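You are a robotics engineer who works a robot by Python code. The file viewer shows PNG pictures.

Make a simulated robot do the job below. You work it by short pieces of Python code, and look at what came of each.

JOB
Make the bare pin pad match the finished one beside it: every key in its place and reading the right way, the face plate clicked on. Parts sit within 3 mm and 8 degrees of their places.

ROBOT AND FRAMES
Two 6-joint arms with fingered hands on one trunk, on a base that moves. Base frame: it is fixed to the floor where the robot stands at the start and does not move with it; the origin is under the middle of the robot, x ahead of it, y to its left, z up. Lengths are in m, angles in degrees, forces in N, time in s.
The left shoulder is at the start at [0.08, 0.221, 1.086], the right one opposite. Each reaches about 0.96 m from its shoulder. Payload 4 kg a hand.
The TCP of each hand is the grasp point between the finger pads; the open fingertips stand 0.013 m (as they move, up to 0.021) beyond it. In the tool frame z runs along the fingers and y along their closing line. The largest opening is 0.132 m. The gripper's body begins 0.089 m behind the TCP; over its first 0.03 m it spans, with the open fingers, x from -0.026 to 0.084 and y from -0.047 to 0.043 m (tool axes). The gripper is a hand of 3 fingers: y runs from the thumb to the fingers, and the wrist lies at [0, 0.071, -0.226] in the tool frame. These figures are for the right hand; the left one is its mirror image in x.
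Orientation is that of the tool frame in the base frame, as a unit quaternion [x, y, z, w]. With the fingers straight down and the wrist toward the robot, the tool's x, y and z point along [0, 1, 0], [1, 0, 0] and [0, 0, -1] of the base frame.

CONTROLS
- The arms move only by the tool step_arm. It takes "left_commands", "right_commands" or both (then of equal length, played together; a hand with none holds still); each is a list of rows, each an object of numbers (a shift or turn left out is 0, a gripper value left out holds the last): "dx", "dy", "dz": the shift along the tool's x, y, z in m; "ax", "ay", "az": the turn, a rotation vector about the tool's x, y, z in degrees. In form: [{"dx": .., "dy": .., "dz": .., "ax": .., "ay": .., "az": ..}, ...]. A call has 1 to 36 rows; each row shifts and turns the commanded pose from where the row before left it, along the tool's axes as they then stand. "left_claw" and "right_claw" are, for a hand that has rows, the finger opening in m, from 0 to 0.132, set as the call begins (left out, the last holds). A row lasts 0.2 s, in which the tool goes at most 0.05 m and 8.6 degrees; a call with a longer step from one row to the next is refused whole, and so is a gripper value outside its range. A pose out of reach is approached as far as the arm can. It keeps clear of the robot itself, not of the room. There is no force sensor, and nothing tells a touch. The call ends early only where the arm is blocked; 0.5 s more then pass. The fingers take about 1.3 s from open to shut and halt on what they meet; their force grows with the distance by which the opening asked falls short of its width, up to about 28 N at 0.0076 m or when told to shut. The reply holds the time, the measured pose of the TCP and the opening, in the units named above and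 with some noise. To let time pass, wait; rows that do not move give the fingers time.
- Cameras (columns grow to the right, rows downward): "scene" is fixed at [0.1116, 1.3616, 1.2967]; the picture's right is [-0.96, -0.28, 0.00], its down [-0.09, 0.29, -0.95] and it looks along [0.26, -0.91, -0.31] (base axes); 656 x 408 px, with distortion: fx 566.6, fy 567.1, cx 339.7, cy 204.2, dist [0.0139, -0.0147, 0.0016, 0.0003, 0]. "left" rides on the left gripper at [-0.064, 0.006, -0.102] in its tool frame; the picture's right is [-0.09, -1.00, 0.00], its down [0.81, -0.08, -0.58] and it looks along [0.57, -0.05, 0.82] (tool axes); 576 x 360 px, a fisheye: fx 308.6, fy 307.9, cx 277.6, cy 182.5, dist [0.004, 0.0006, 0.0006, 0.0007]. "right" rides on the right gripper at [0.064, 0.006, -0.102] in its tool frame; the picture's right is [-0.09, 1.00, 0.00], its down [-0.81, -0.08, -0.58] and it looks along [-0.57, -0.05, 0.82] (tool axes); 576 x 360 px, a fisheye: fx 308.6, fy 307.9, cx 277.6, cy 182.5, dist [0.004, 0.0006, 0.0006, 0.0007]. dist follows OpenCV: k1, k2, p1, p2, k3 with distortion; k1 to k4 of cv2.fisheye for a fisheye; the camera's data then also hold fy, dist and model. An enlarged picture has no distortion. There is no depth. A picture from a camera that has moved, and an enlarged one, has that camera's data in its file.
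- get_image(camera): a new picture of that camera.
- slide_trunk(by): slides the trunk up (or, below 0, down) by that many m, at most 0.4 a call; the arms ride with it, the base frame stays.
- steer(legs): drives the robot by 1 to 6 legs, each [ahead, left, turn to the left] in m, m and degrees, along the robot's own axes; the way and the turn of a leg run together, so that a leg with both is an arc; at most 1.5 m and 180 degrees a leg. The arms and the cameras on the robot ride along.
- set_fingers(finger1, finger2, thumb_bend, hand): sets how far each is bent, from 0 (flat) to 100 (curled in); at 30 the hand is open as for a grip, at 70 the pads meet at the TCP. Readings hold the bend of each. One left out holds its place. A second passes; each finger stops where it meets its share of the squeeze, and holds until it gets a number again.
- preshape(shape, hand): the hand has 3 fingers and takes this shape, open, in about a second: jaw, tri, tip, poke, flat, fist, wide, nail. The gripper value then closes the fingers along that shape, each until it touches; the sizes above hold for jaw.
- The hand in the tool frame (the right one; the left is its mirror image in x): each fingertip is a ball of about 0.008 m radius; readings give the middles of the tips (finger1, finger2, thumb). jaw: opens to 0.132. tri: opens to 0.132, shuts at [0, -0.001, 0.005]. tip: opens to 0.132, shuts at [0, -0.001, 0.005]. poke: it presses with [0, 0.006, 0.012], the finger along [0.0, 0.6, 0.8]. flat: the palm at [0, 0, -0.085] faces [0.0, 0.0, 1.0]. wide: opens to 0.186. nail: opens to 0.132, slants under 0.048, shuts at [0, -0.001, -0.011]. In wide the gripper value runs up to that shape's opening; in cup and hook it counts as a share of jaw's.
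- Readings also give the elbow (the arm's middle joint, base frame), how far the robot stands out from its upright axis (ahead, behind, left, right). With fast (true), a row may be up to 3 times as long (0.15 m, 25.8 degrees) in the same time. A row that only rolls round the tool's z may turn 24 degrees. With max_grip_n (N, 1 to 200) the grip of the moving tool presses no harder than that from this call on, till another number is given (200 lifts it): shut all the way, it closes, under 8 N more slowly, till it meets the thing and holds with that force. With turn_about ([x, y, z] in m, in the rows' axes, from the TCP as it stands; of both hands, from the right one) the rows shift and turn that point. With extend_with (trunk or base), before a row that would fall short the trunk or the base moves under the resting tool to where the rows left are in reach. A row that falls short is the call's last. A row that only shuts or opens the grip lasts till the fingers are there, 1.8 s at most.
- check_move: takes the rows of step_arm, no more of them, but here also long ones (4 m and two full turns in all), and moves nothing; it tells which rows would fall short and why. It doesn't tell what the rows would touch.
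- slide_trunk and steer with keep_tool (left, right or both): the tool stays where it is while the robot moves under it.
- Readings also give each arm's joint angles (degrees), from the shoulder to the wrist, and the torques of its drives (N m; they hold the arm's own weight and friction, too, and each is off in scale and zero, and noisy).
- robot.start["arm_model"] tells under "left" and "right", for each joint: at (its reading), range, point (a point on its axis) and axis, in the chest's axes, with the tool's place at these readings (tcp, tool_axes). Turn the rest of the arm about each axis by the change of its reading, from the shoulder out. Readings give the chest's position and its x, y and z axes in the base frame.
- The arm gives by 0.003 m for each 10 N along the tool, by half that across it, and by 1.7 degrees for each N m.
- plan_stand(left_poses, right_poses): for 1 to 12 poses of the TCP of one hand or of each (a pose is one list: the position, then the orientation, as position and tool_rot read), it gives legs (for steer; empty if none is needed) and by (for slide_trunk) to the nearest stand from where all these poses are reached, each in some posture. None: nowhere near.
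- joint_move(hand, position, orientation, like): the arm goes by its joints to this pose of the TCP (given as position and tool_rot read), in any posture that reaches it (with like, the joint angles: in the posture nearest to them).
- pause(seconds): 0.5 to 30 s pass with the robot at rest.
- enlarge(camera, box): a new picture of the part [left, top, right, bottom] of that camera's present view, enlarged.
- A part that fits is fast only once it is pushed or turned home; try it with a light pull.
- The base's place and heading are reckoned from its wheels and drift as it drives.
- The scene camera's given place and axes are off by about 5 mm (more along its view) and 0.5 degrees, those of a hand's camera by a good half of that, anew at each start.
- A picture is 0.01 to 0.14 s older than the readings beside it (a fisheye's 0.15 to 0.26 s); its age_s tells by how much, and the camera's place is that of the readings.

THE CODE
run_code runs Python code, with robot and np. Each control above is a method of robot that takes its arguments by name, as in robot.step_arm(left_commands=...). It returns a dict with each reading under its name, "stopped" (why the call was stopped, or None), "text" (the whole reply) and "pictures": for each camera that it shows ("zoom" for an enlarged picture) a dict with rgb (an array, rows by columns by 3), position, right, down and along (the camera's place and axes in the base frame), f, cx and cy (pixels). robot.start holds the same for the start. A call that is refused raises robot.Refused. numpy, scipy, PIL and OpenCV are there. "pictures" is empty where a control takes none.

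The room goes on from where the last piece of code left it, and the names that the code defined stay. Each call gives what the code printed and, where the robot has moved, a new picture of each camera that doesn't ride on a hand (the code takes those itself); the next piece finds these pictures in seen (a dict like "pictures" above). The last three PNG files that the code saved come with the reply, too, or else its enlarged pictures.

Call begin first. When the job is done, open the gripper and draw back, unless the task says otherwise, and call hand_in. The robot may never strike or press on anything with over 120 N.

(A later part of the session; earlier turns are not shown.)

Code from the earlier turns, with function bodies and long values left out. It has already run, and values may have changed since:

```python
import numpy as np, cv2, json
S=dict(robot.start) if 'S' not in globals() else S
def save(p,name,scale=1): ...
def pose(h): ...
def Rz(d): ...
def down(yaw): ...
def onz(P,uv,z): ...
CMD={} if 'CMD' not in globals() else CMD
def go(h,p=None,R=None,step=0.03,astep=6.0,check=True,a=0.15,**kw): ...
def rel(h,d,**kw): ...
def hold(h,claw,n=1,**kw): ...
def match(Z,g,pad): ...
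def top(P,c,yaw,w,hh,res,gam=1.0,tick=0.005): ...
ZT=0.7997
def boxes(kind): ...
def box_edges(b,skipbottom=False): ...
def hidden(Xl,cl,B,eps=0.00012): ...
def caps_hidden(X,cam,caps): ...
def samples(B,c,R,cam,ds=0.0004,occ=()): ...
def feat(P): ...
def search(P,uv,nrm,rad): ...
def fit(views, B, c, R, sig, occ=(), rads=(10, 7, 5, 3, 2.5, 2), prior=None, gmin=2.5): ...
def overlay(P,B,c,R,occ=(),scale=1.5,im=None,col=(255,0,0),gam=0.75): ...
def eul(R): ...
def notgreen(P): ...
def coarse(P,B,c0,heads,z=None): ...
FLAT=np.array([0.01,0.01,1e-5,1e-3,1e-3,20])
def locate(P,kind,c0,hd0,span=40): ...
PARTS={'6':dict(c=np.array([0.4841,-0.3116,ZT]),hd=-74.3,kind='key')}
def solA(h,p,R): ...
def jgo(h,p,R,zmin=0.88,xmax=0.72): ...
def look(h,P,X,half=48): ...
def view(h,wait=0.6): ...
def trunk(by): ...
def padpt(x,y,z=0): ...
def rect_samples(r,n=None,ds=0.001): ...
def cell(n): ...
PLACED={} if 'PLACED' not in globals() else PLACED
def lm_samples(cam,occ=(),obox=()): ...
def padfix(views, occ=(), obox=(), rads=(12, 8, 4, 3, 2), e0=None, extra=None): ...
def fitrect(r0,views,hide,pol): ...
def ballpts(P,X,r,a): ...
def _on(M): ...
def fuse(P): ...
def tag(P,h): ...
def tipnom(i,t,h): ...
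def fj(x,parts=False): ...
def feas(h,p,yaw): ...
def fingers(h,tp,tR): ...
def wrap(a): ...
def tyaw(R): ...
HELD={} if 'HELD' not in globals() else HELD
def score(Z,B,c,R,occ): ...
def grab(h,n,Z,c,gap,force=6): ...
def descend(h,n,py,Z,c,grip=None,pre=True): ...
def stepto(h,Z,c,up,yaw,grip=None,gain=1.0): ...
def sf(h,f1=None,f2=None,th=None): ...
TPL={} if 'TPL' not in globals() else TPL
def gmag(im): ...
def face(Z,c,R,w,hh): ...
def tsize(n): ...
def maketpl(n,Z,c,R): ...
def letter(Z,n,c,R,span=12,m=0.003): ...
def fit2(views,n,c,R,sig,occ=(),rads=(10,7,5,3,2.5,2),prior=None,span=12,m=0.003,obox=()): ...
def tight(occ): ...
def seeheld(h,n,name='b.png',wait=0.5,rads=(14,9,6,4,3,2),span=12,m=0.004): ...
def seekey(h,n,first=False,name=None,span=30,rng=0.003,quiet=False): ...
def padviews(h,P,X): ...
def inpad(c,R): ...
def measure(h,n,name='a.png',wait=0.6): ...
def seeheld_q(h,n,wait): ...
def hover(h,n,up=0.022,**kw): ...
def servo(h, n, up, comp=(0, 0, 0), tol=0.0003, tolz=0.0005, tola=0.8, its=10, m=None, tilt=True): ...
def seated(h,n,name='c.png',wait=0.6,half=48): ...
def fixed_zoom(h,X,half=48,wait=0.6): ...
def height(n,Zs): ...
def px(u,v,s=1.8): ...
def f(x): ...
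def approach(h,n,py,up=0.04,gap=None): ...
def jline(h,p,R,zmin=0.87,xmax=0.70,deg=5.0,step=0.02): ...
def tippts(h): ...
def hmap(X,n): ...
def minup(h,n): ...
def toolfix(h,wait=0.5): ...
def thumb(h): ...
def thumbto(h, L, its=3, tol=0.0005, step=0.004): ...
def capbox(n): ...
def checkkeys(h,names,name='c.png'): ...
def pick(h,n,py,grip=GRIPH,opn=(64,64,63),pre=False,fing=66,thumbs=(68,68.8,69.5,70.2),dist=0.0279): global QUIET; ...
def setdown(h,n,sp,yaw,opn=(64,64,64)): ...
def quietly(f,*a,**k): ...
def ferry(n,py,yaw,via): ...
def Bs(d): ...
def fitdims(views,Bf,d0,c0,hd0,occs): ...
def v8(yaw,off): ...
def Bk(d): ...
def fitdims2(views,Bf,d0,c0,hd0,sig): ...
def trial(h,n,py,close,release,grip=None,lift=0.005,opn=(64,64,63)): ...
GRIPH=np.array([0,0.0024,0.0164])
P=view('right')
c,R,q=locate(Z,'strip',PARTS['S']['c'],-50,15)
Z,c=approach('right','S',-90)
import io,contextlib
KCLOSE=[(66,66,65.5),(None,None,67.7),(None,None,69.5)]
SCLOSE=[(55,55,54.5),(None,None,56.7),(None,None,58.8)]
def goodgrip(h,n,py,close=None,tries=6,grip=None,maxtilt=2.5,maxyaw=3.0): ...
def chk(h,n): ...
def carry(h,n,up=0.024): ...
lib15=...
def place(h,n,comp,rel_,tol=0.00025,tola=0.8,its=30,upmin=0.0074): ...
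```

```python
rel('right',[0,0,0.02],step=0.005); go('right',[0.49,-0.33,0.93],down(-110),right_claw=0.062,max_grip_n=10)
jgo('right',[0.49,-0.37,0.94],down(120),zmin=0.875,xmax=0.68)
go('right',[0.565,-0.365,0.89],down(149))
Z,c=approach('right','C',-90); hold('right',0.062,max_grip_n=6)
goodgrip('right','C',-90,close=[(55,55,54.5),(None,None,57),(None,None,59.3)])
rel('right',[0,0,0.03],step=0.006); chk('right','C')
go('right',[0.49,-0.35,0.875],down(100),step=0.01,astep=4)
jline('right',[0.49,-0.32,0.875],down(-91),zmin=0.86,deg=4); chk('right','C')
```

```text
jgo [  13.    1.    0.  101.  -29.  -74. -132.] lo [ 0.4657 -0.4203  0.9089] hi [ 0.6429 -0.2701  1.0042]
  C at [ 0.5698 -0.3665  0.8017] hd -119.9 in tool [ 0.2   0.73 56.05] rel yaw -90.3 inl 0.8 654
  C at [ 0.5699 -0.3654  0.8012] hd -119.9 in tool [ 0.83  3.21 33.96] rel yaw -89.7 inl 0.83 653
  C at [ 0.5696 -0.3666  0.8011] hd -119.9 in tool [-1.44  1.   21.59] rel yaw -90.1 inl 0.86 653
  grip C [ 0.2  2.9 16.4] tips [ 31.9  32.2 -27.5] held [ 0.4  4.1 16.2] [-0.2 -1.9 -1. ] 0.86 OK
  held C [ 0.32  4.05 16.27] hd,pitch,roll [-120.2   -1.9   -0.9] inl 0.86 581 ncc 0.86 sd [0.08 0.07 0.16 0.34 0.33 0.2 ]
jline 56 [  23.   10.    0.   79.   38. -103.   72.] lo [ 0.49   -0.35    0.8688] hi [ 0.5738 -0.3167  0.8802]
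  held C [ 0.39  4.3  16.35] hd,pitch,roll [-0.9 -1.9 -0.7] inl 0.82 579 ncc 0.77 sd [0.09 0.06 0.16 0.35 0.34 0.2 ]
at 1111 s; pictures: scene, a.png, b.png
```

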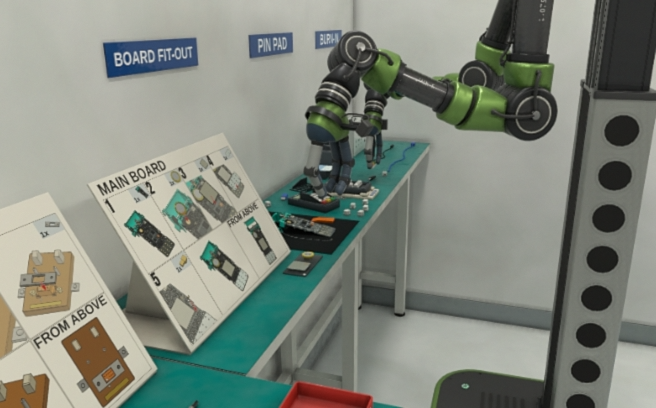

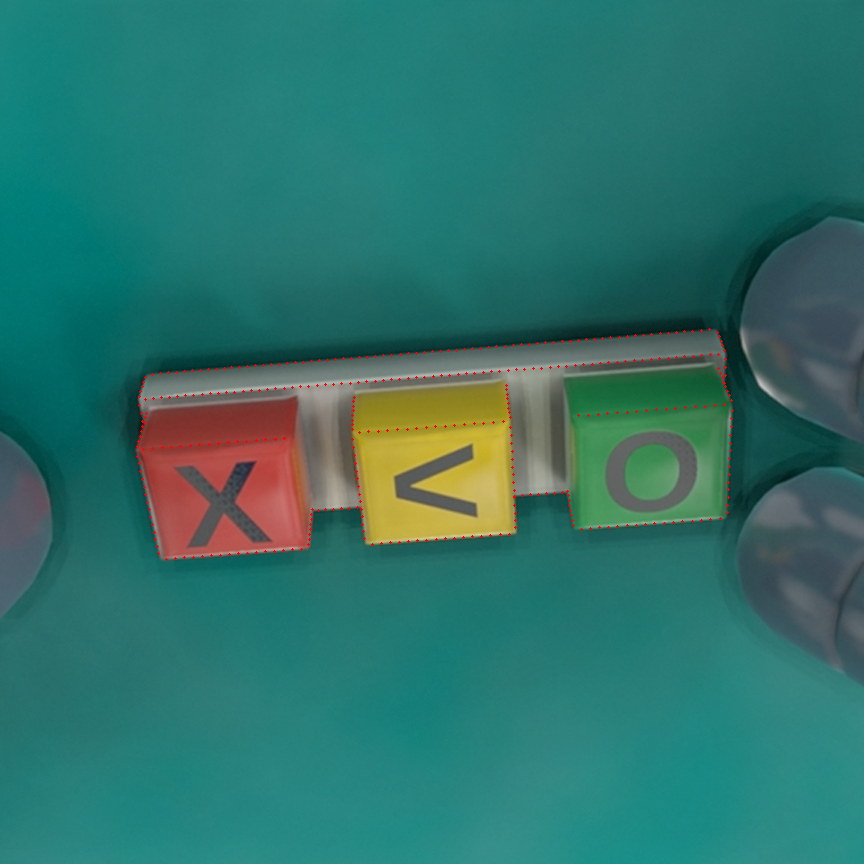

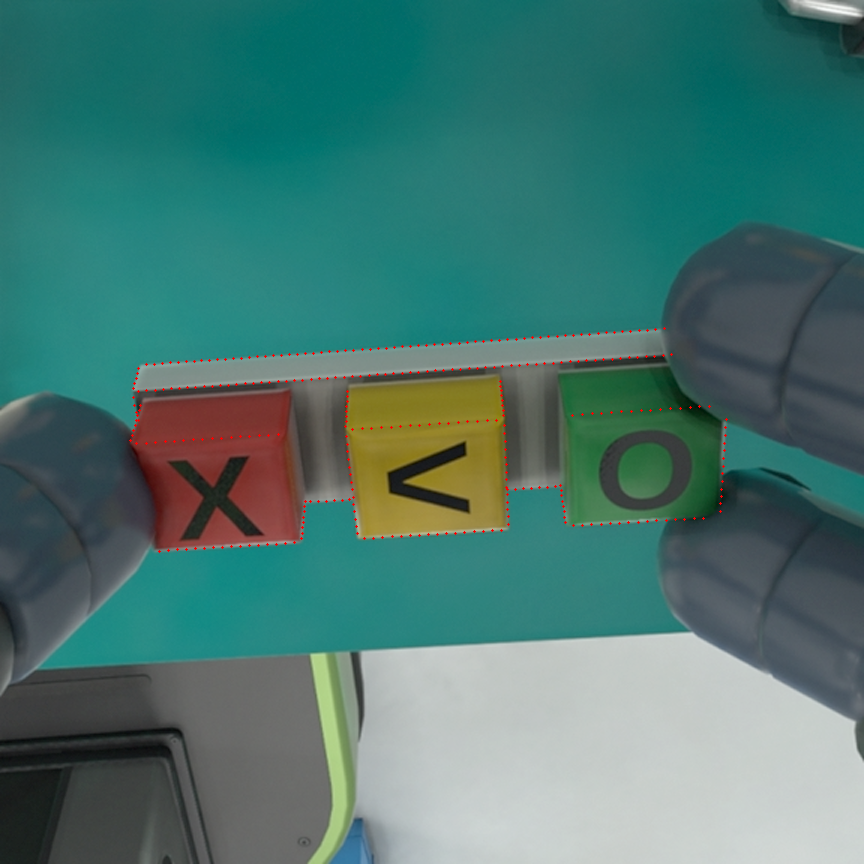

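```python
quietly(setdown,'right','C',(0.462,-0.322),-91.5,opn=(53,53,54))
Z,c=quietly(approach,'right','C',-90,up=0.03)
goodgrip('right','C',-90,close=[(55,55,54.5),(None,None,56.7),(None,None,58.5)])
carry('right','C')
Zs=place('right','C',(0,-0.0003,0),(53,53,56),tola=0.35)
```

```text
held C [ 0.4   4.33 16.39] hd,pitch,roll [-1.2 -1.8 -0.9] inl 0.83 579 ncc 0.79 sd [0.08 0.06 0.15 0.34 0.34 0.2 ]
  C at [ 0.4631 -0.3199  0.8012] hd -2.3 in tool [ 1.13  2.76 33.03] rel yaw -89.0 inl 0.82 653
  C at [ 0.4632 -0.3208  0.802 ] hd -2.1 in tool [ 0.86  1.21 44.72] rel yaw -89.9 inl 0.82 652
  C at [ 0.4636 -0.3206  0.8006] hd -2.3 in tool [-0.17  2.51 34.16] rel yaw -90.4 inl 0.81 653
  C at [ 0.4629 -0.3201  0.8009] hd -2.3 in tool [-0.6   1.79 21.61] rel yaw -89.9 inl 0.82 653
  grip C [-0.7  2.5 17.2] tips [ 33.2  33.1 -30. ] held [-0.2  3.6 17.3] [ 1.2 -0.7 -0.2] 0.8 OK
  tips touch at 6.0, release at 7.4; 21 looks
  C off cell [0.12 0.2  7.88] ypr [ 0.1 -0.2 -0.2] | key [-0.1  3.6 17.5] 0.78 0.91 | pad 0.87 182 [0.09 0.09 0.22] [-0.1 -0.5  0.2]
  sf 53 53 56 -> [53.0, 53.0, 56.0] [37.1, 35.9, -32.1] 0.0542 
  C top face as if seated: off [0.12 0.05] yaw 0.0 ncc 0.86 | pad 0.8 206
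at 1166 s; pictures: scene, b.png, a.png, c.png
```

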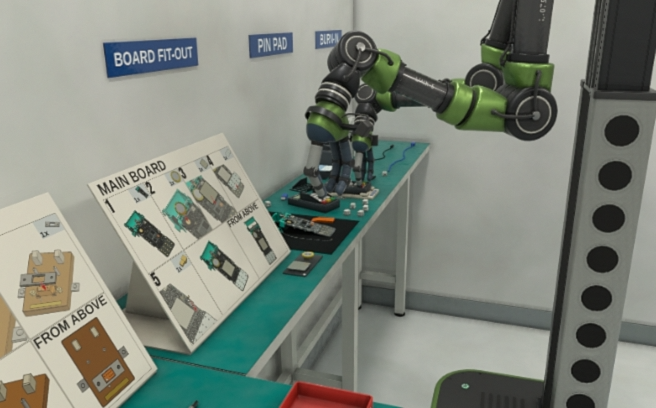

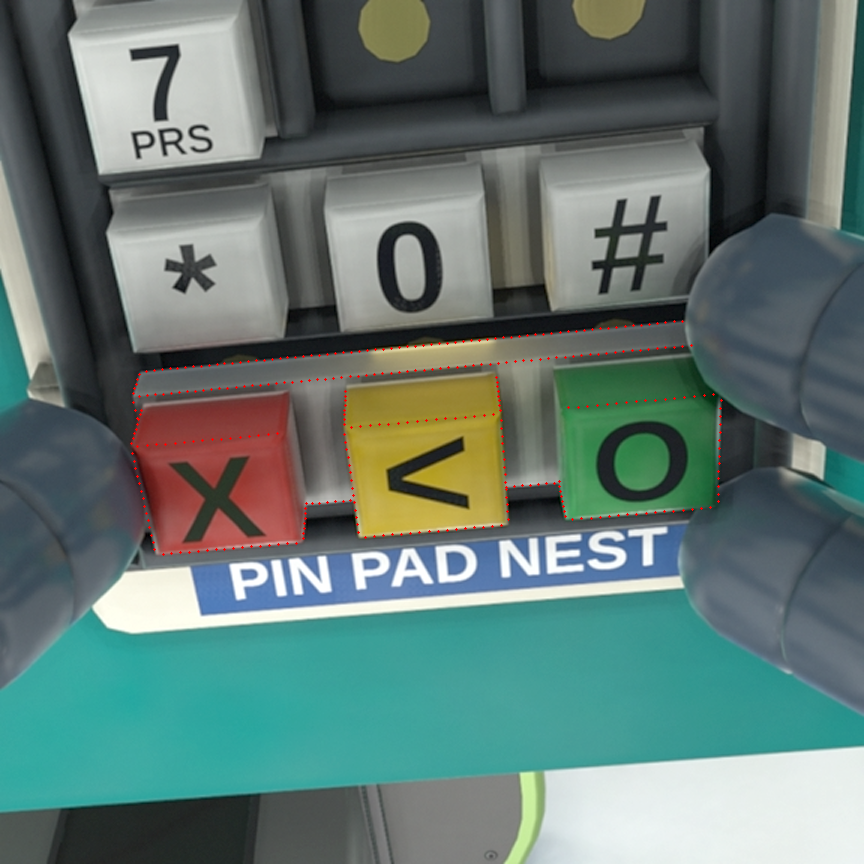

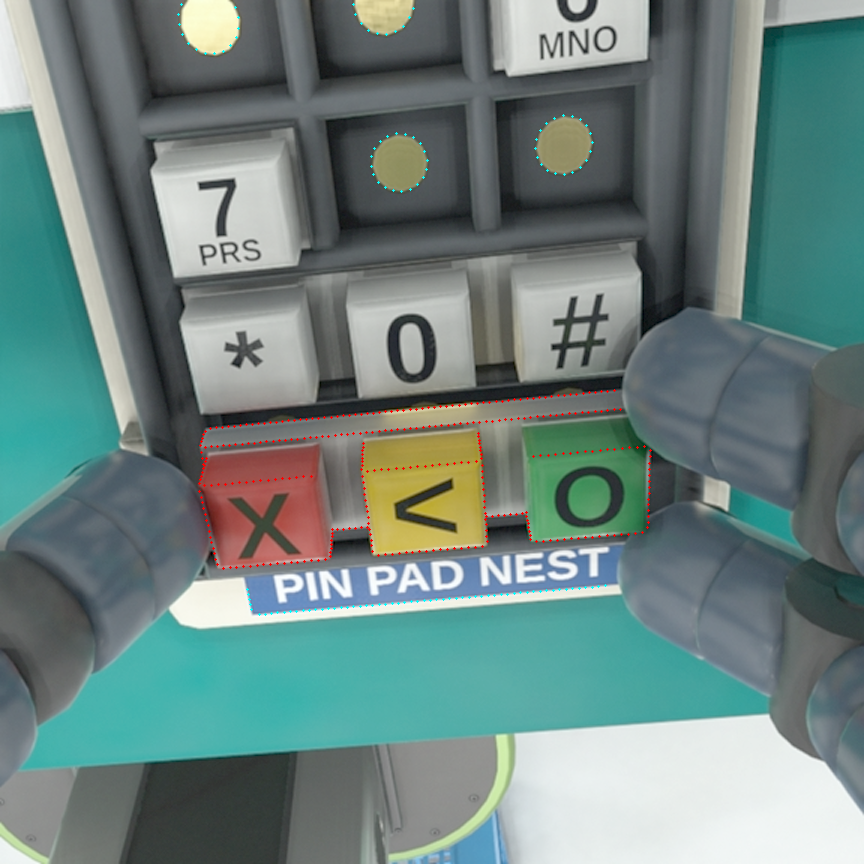

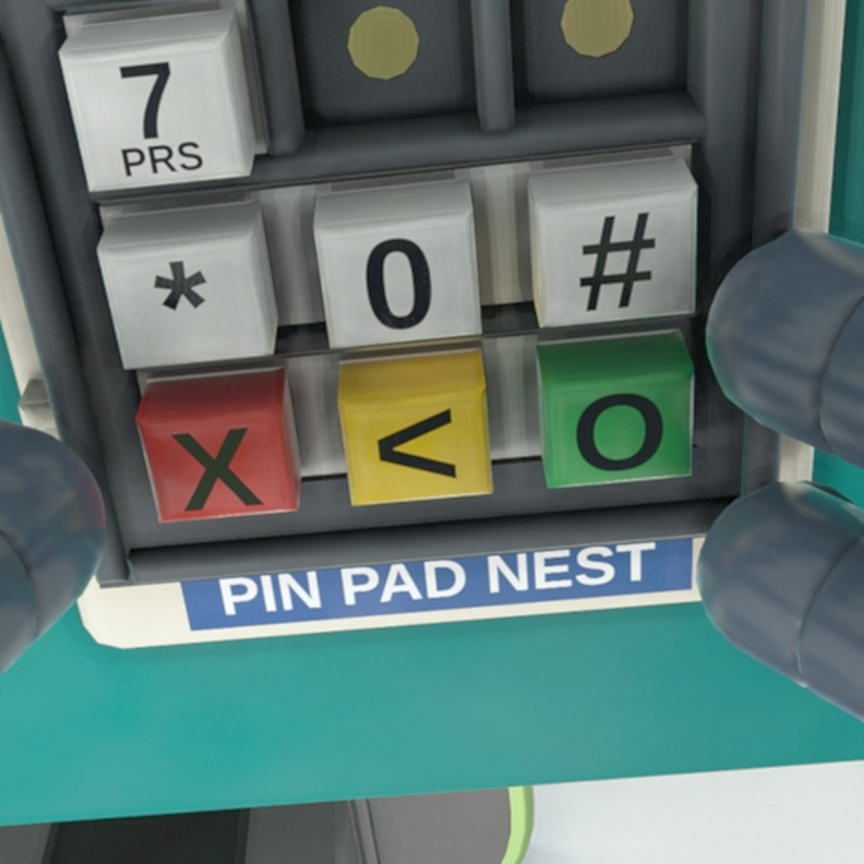

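```python
import time; print(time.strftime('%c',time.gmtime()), list(PLACED), pose('right')[0], CMD['right'][0])
def single(n,close=None):
    h='right'; v=PARTS[n]; TPL.pop(n,None)
    rel(h,[0,0,0.02],step=0.005)
    go(h,np.r_[CMD[h][0][:2],0.885],step=0.02)
    go(h,np.r_[v['c'][:2],0.885],down(v['hd']-90),right_claw=0.026,max_grip_n=10)
    Z,c=quietly(approach,h,n,-90); hold(h,0.026,max_grip_n=6)
    a=goodgrip(h,n,-90,close=close)
    carry(h,n)
    kx=0.0004+0.00012*a[0]
    return place(h,n,(-0.6*kx,0.00012,0.2*a[0]),(64,64,67))
Zs=single('1')
```

```text
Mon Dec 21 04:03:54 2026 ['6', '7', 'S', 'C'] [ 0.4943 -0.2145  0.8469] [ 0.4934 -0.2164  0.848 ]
  1 at [ 0.4526 -0.0313  0.802 ] hd -18.7 in tool [-2.5  -0.82 56.46] rel yaw -90.3 inl 0.8 273
  1 at [ 0.4528 -0.0318  0.801 ] hd -18.9 in tool [ 0.13  1.6  34.08] rel yaw -90.2 inl 0.83 273
  1 at [ 0.453  -0.0314  0.8012] hd -18.8 in tool [ 0.01  2.51 22.06] rel yaw -89.6 inl 0.85 273
  grip 1 [ 0.3  2.9 16.8] tips [ 15.6  15.2 -11.4] held [ 0.3  3.4 16.8] [ 1.7 -0.1  0.7] 0.85 again
  grip 1 [ 0.3  2.2 16.1] tips [ 14.9  15.  -10.3] held [ 1.4  3.4 19.3] [ 7.7  0.5 -0.2] 0.83 again
  grip 1 [ 0.1  2.6 16.8] tips [15.  15.6 -9.9] held [ 0.3  3.8 16.9] [ 1.5 -0.9 -0.9] 0.87 OK
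  1 off cell [ 0.71 -1.24 21.87] ypr [ 0.1  8.5 -0.9] | key [-1.   4.4 16.9] 0.53 0.11 | pad 0.99 290 [0.07 0.08 0.15] [-0.7  0.2  0.3]
Traceback (most recent call last):
  File "code92", line 13, in <module>
    Zs=single('1')
  File "code92", line 12, in single
    return place(h,n,(-0.6*kx,0.00012,0.2*a[0]),(64,64,67))
AssertionError
at 1213 s; pictures: scene, b.png, a.png
```

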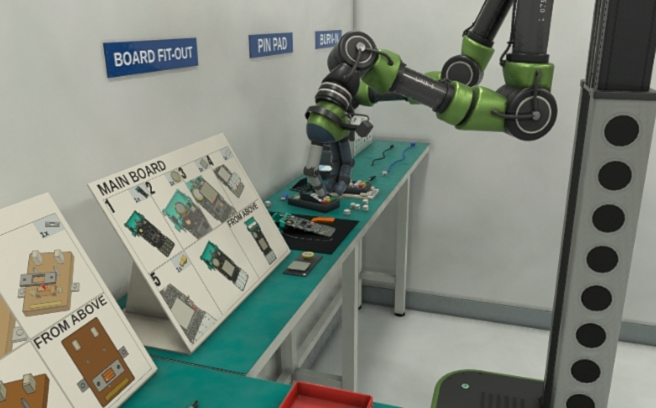

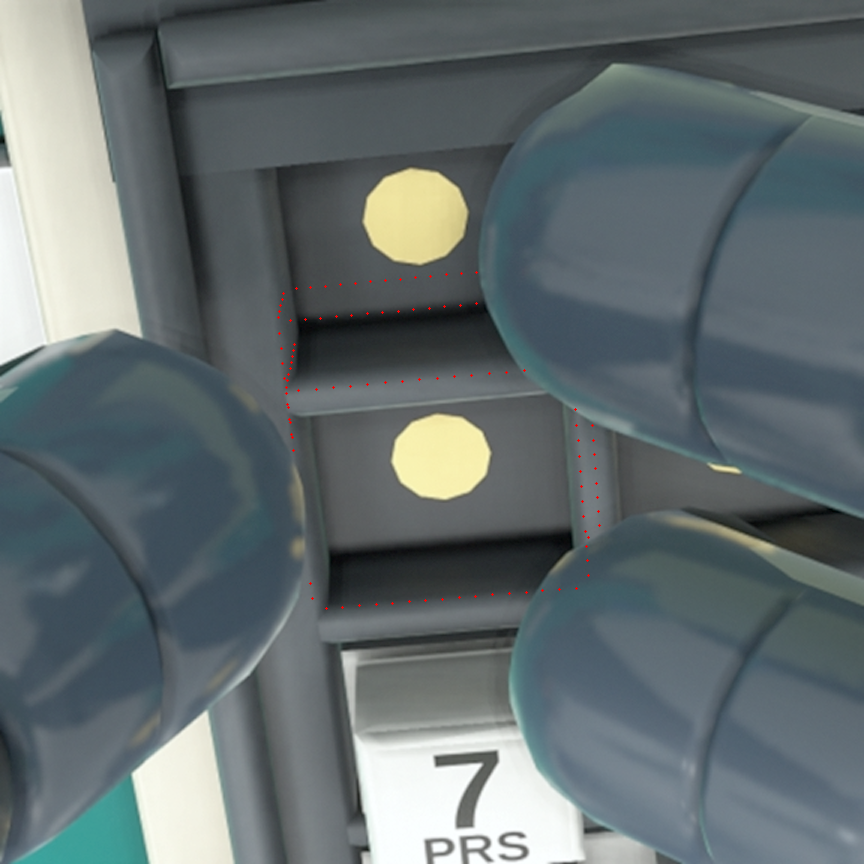

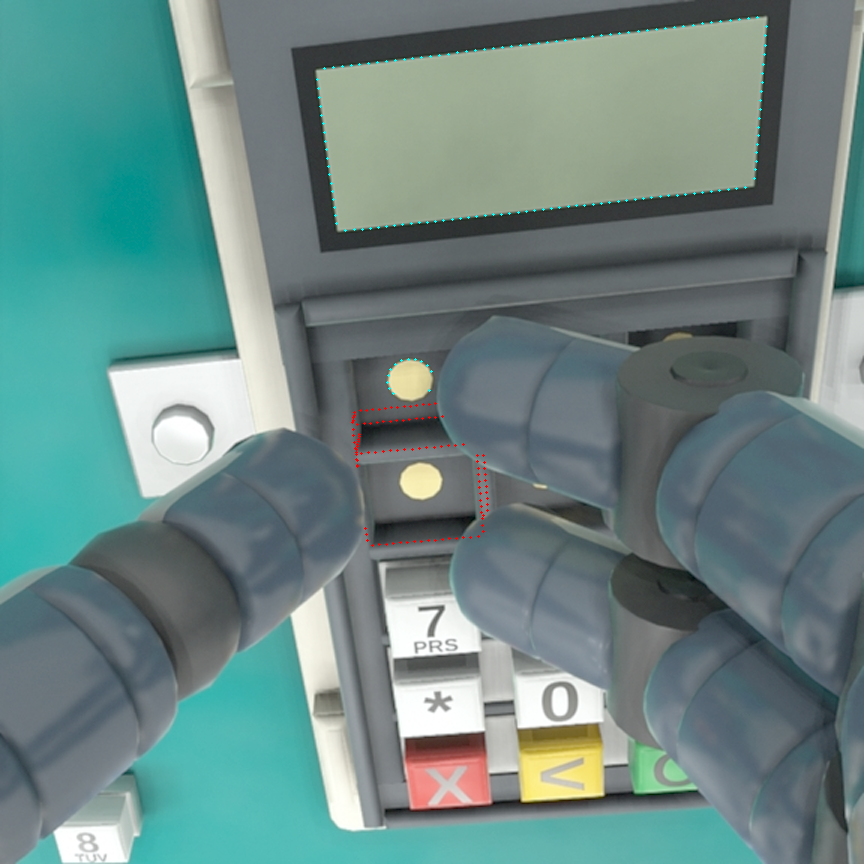

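```python
print(S['right_fingertips'],S['right_bend'])
rel('right',[0,0,0.04],step=0.01)
go('right',[0.48,-0.10,0.91],down(-95),right_claw=0.11,max_grip_n=10)
P=view('right'); save(P,'r.png',2)
Z=look('right',P,[0.475,-0.085,0.805],130); save(Z,'a.png',1.5)
```

```text
[[0.0119, 0.0146, 0.005], [-0.0128, 0.0151, 0.0064], [0.0002, -0.0109, 0.0036]] [66.0, 66.0, 69.0]
at 1217 s; pictures: scene, r.png, a.png
```

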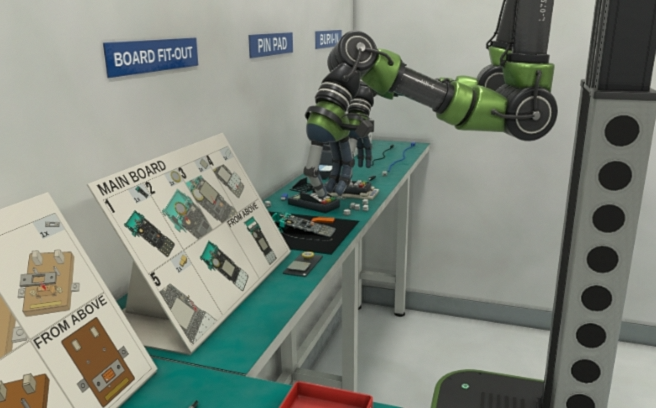

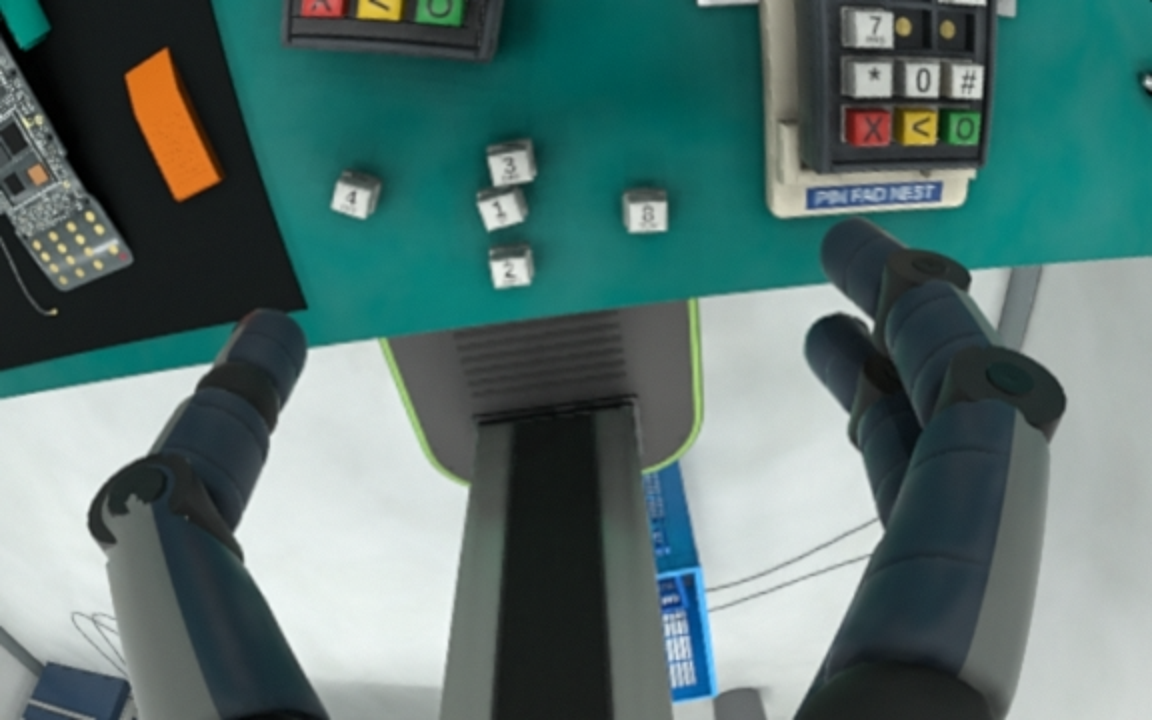

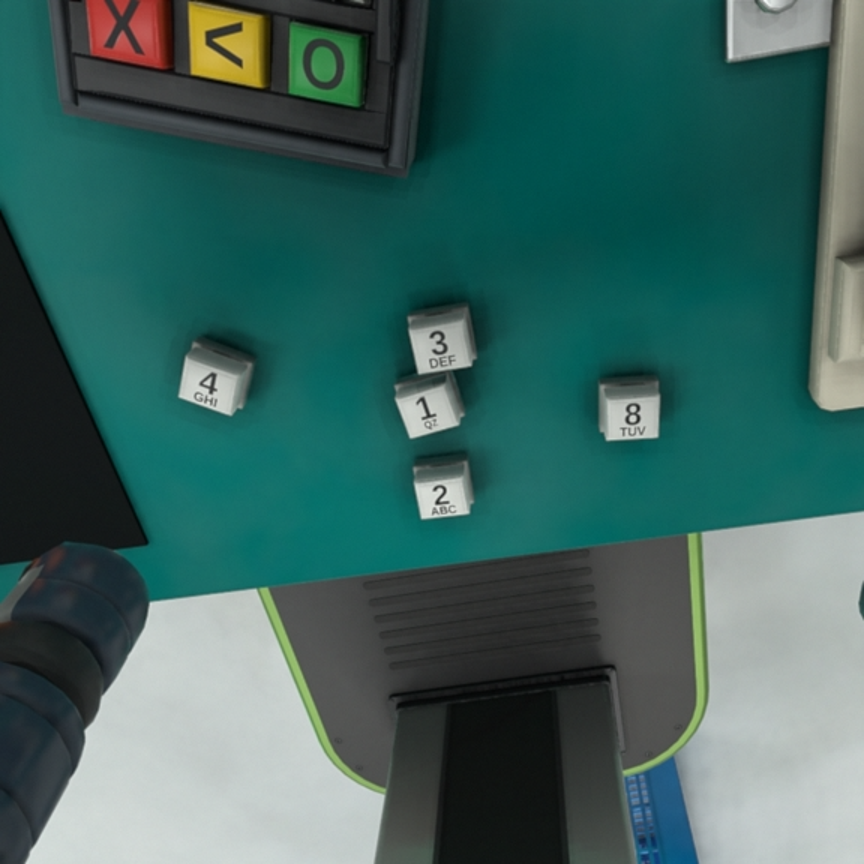

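```python
for n,uv in (('1',(429,403)),('3',(441,338)),('2',(443,488))):
    c0=onz(Z,np.array(uv)/1.5,ZT+0.007)[0]; Zk=look('right',P,c0,48); best=None
    for hd in (-10,0,10):
        c,R,q=fit([Zk],boxes('key'),np.r_[c0[:2],ZT],Rz(hd),FLAT,rads=(16,10,6,4,3,2))
        if best is None or q['inl']>best[2]['inl']: best=(c,R,q)
    c,R,q=best; print(n,c,eul(R)[0],q['inl']); PARTS[n].update(c=np.r_[c[:2],ZT],hd=eul(R)[0])
v=PARTS['8']; go('right',np.r_[v['c'][:2],0.875],down(v['hd']-90),right_claw=0.026)
Z,c=quietly(approach,'right','8',-90); hold('right',0.026,max_grip_n=6)
for k in range(6): trial('right','8',-90,[(66,66,65.5),(None,None,67.7),(67.5,67.5,69.5)],[(65,65,66.7)],grip=GRIPH)
save(np.zeros((8,8,3)),'a.png'); save(np.zeros((8,8,3)),'c.png')
```

```text
1 [ 0.4747 -0.0793  0.8012] 6.582406952927023 0.64
3 [ 0.4895 -0.0858  0.8012] -0.6999387835657033 0.81
2 [ 0.4511 -0.0778  0.8012] -2.614275711497553 0.83
  8 at [ 0.4641 -0.1298  0.801 ] hd -6.0 in tool [-0.32 -0.34 56.66] rel yaw -89.9 inl 0.72 273
  8 at [ 0.4645 -0.1289  0.8008] hd -6.2 in tool [-0.53  3.3  34.08] rel yaw -89.8 inl 0.85 273
  8 at [ 0.4643 -0.129   0.8005] hd -6.1 in tool [-0.75  2.29 21.49] rel yaw -90.4 inl 0.91 273
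before [-0.2  2.3 16.9] tips [ 11.7  12.  -12. ] held [-0.2  1.3 16.3] [-1.6  0.6 -0.4] 0.84 KICK [0.14 0.2  5.59] 1.7
before [-0.1  2.5 16.4] tips [ 11.5  12.9 -10.4] held [-0.   2.7 16.6] [-3.1 -0.  -3.3] 0.8 KICK [0.21 1.73 4.75] 1.5
before [-0.3  2.7 16.9] tips [13.6 13.3 -9.2] held [ 0.5  1.7 16.5] [-4.4 -3.4  5.7] 0.7 KICK [0.18 0.63 5.89] -6.0
before [-0.4  3.1 16.3] tips [ 13.7  12.9 -11.5] held [ 0.1  2.2 16.4] [-1.6  1.3 -1. ] 0.8 KICK [ 0.06 -0.56  4.81] 6.2
before [-0.1  2.3 16.5] tips [ 13.5  13.9 -11.4] held [ 0.1  2.6 17.2] [-2.1 -0.9  2.8] 0.87 KICK [ 0.07 -0.19  4.08] -0.4
before [-0.2  2.5 16.5] tips [ 13.   12.5 -10.7] held [ 0.9  4.3 16.8] [-4.2 -5.2  0.6] 0.78 KICK [-1.36 -3.96  4.82] 7.9
at 1289 s; pictures: scene, b.png, a.png, c.png
```

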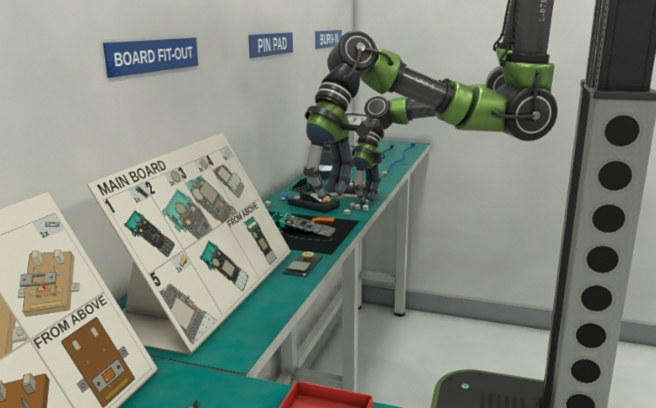

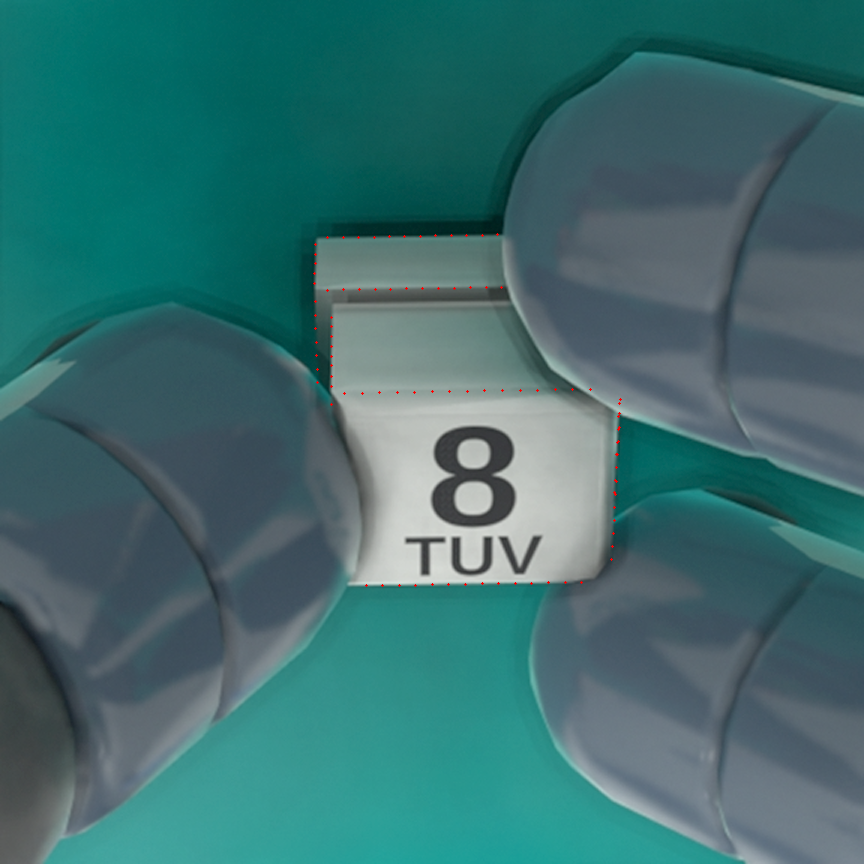

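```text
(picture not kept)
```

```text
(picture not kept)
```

```python
G2=np.array([-0.0062,0.0006,0.0160]); PY2=-66.0
v=PARTS['8']; rel('right',[0,0,0.015],step=0.005); sf('right',62,63,63)
R=down(v['hd']+PY2); go('right',v['c']-R@G2+[0,0,0.018],R,step=0.01)
Z,c,loc,q=seekey('right','8',True); stepto('right',Z,c,0.005,v['hd']+PY2,G2); print(S['right_joint angles'])
for k in range(6): trial('right','8',PY2,[(None,66,66),(None,67.5,68)],[(None,65,65.5)],grip=G2,opn=(62,64,64))
```

```text
sf 62 63 63 -> [62.0, 63.0, 63.0] [21.3, 19.7, -21.3] 0.0278 
  8 at [ 0.463  -0.1265  0.8014] hd -11.8 in tool [-6.28  0.16 34.79] rel yaw -66.3 inl 0.75 228
[-3.7, 4.9, 0.0, 76.2, 39.8, -88.5, 77.6]
before [-5.8  0.6 16.1] tips [ 21.3  14.3 -12.6] held [-6.3  1.4 16.2] [-2.6  0.7 -5.7] 0.87 KICK [ 0.06 -0.31  4.66] 4.3
before [-6.2  1.  15.5] tips [ 21.3  13.  -12.3] held [-6.1 -0.8 14.4] [-1.9  0.3 -1.6] 0.91 KICK [ 0.41 -0.12  5.9 ] 3.5
before [-6.5  1.1 15.5] tips [ 21.3  14.4 -11.9] held [-6.8 -0.1 15.6] [-1.7  0.4 -4.2] 0.88 KICK [-0.08 -0.09  5.93] 3.4
before [-5.8  0.  16.1] tips [ 21.3  14.6 -12.4] held [-6.2 -0.5 15.6] [-2.1  0.6 -3.1] 0.92 KICK [ 0.13 -0.08  4.94] 4.0
before [-5.9  0.1 15.5] tips [ 21.3  13.3 -12.1] held [-5.6 -1.3 15.1] [-0.3 -0.3  2.9] 0.92 KICK [-0.42  2.95  6.22] 2.7
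before [-6.3  1.5 15.1] tips [ 21.3  12.8 -12.5] held [-5.8 -1.1 15.4] [-2.3 -0.3  3.6] 0.85 KICK [-0.34 -0.66  6.23] 4.2
at 1353 s; pictures: scene, a.png, b.png, c.png
```

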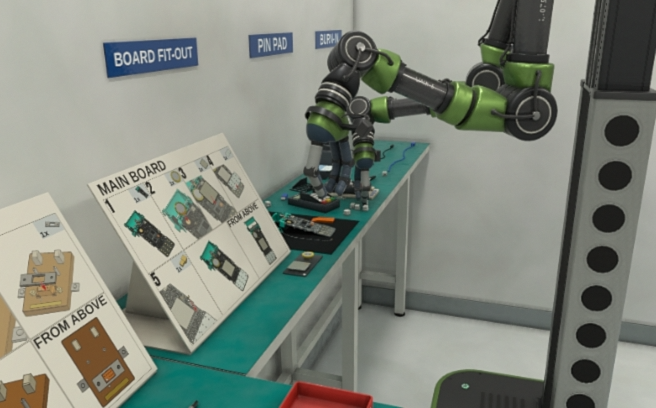

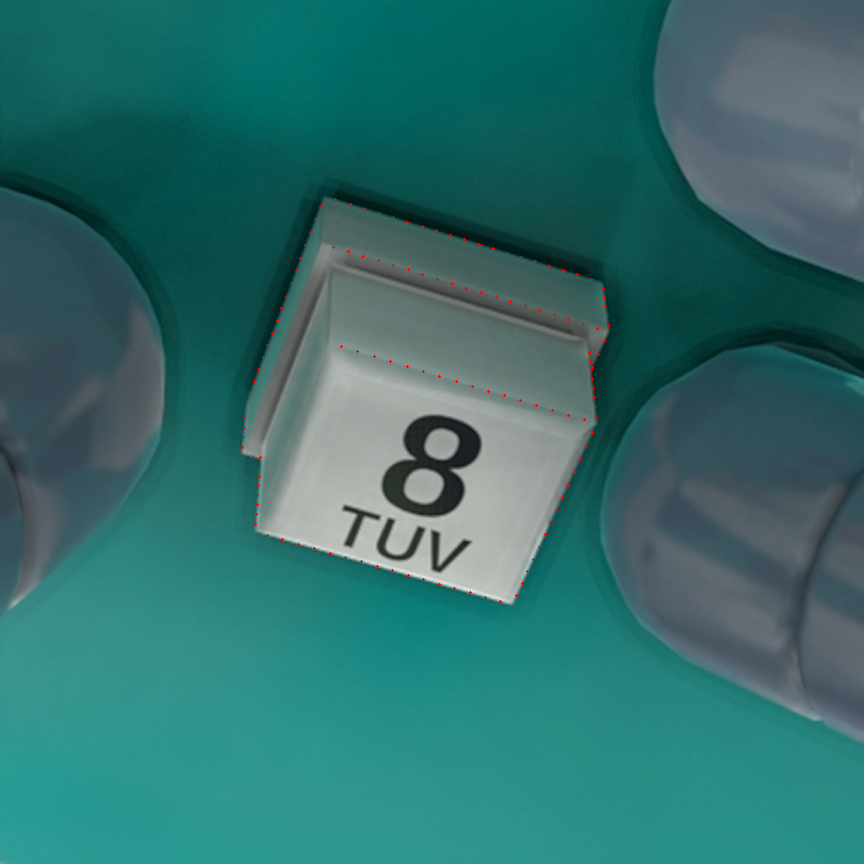

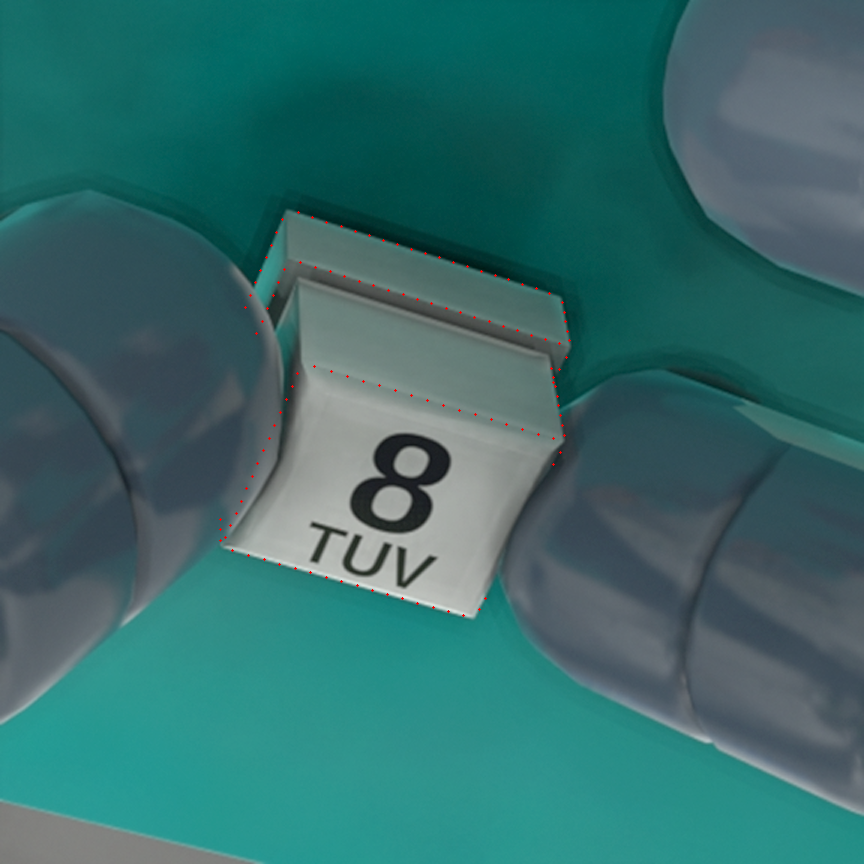

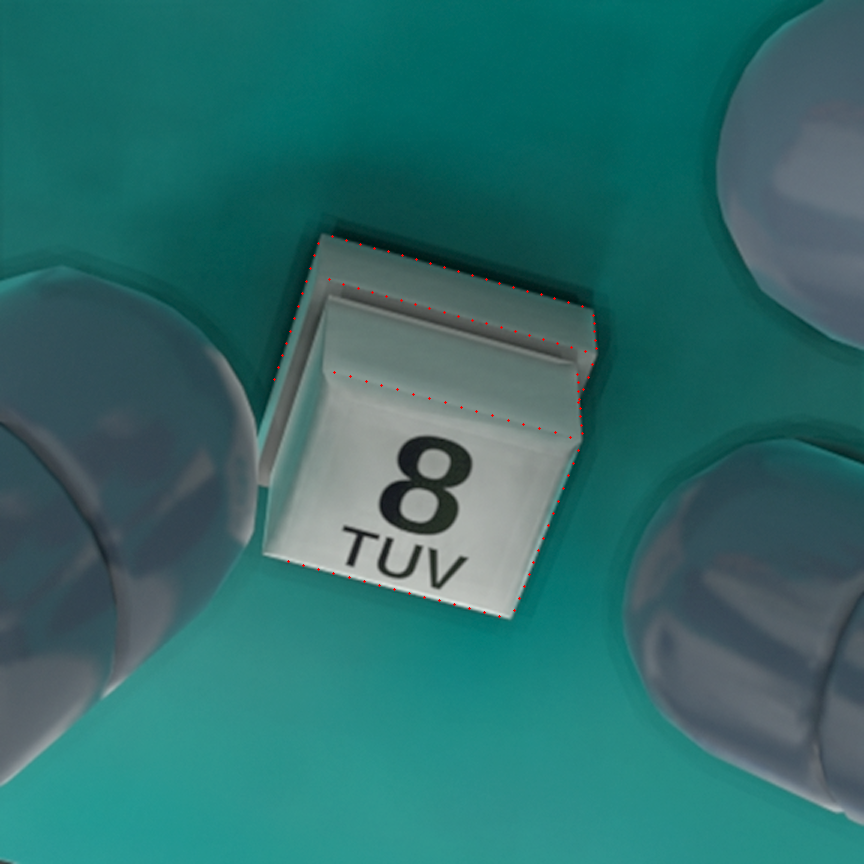

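```python
for k in [k for k in S if 'times; it has' in k]: del S[k]
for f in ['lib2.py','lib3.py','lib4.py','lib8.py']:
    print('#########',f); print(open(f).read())
```

```text
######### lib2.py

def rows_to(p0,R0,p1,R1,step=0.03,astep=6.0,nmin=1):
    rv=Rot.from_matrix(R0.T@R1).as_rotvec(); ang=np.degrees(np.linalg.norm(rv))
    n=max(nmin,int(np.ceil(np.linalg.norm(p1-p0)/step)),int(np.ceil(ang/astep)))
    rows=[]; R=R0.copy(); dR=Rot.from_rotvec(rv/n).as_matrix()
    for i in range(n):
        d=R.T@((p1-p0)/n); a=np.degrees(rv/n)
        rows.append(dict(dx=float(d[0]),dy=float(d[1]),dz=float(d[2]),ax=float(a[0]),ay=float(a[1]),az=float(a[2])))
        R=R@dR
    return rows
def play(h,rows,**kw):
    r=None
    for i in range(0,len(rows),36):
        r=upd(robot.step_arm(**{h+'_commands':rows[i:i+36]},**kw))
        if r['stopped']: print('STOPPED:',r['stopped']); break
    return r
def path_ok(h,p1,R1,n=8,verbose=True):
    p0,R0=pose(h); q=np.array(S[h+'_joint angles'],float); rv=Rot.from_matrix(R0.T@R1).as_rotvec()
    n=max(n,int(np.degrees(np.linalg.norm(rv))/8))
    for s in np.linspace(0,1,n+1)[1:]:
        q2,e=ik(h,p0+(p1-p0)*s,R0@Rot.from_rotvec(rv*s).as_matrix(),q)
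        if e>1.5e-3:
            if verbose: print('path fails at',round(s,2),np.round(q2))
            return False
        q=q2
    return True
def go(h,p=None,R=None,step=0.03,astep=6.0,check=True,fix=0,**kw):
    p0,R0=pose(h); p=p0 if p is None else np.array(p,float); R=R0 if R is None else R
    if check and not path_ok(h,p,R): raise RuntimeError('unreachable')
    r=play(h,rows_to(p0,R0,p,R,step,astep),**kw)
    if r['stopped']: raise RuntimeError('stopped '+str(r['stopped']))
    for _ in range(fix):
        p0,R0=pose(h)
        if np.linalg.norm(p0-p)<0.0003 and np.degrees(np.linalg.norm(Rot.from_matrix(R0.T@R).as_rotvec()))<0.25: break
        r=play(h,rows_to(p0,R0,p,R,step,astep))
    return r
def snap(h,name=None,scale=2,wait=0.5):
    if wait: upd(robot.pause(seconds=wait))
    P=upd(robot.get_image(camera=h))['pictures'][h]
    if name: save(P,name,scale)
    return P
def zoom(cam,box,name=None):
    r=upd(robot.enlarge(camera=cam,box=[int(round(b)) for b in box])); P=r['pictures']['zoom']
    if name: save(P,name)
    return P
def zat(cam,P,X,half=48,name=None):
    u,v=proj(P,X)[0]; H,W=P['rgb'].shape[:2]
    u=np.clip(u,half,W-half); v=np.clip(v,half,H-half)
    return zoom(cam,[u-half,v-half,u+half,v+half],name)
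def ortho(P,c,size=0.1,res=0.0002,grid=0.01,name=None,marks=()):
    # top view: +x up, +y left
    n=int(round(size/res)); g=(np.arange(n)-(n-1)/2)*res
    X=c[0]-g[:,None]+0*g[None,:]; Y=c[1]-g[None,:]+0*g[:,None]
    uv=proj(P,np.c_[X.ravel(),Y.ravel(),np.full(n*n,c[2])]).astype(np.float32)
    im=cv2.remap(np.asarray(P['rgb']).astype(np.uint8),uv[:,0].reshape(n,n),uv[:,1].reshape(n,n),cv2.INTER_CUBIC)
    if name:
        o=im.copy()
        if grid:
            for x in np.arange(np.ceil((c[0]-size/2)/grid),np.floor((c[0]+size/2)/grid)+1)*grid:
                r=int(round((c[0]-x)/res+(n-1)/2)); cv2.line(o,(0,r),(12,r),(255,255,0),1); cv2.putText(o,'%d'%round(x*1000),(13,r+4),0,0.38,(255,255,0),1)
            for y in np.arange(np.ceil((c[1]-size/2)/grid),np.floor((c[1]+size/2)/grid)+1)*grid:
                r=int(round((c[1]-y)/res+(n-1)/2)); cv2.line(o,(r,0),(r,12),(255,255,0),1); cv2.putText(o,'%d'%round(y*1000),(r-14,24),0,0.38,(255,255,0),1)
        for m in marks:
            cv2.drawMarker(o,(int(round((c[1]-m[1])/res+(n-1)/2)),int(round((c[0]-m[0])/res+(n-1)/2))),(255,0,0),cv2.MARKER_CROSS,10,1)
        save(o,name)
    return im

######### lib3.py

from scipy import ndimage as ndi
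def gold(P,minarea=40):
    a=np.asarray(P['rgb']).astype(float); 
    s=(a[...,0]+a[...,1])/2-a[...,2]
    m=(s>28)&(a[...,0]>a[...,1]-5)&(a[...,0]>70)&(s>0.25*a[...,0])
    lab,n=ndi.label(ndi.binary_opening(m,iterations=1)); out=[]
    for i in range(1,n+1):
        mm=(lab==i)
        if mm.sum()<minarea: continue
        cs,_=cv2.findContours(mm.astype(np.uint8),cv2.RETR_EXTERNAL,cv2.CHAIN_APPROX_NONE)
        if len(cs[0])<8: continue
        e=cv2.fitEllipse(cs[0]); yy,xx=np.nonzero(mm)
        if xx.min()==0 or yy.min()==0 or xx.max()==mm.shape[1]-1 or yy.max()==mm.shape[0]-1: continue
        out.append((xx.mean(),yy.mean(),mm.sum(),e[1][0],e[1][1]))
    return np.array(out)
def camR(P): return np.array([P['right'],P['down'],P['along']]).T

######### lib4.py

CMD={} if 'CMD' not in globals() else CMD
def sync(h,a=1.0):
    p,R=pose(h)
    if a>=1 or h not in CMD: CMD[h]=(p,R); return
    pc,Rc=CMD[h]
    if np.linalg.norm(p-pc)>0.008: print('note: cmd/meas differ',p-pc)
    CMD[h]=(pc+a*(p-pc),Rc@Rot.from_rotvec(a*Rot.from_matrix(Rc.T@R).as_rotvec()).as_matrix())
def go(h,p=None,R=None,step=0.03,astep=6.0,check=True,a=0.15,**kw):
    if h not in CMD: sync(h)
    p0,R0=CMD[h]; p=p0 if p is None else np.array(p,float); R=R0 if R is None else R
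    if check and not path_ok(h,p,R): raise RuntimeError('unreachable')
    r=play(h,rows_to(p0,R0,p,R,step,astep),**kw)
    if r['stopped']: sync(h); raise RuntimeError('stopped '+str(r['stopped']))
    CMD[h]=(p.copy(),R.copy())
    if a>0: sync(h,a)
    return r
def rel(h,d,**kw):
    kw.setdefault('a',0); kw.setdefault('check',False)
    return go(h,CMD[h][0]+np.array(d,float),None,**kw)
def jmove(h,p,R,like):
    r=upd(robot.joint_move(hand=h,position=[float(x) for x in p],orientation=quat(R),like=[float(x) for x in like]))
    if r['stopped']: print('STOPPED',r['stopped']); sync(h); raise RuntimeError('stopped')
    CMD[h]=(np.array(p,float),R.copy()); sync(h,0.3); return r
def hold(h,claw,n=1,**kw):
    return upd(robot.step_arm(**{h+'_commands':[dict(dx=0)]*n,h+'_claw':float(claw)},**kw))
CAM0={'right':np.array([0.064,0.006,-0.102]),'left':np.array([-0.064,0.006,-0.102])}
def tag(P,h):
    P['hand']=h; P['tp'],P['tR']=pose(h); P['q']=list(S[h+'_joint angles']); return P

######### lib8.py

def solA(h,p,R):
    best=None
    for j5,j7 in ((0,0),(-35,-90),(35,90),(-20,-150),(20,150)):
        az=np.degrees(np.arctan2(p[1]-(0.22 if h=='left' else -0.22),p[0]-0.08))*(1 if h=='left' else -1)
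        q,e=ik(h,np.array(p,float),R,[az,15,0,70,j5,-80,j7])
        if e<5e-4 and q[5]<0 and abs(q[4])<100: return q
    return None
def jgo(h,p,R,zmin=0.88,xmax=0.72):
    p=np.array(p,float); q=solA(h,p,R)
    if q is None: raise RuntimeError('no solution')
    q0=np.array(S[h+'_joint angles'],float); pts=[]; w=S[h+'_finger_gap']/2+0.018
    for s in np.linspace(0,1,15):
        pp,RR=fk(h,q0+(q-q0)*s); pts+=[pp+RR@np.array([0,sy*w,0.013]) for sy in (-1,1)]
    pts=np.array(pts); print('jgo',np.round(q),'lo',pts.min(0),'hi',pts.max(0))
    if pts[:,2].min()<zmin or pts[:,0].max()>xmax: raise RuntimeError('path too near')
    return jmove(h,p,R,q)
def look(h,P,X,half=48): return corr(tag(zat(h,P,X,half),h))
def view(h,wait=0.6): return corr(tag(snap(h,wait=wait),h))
at 1353 s; pictures: none, as the robot has not moved
```

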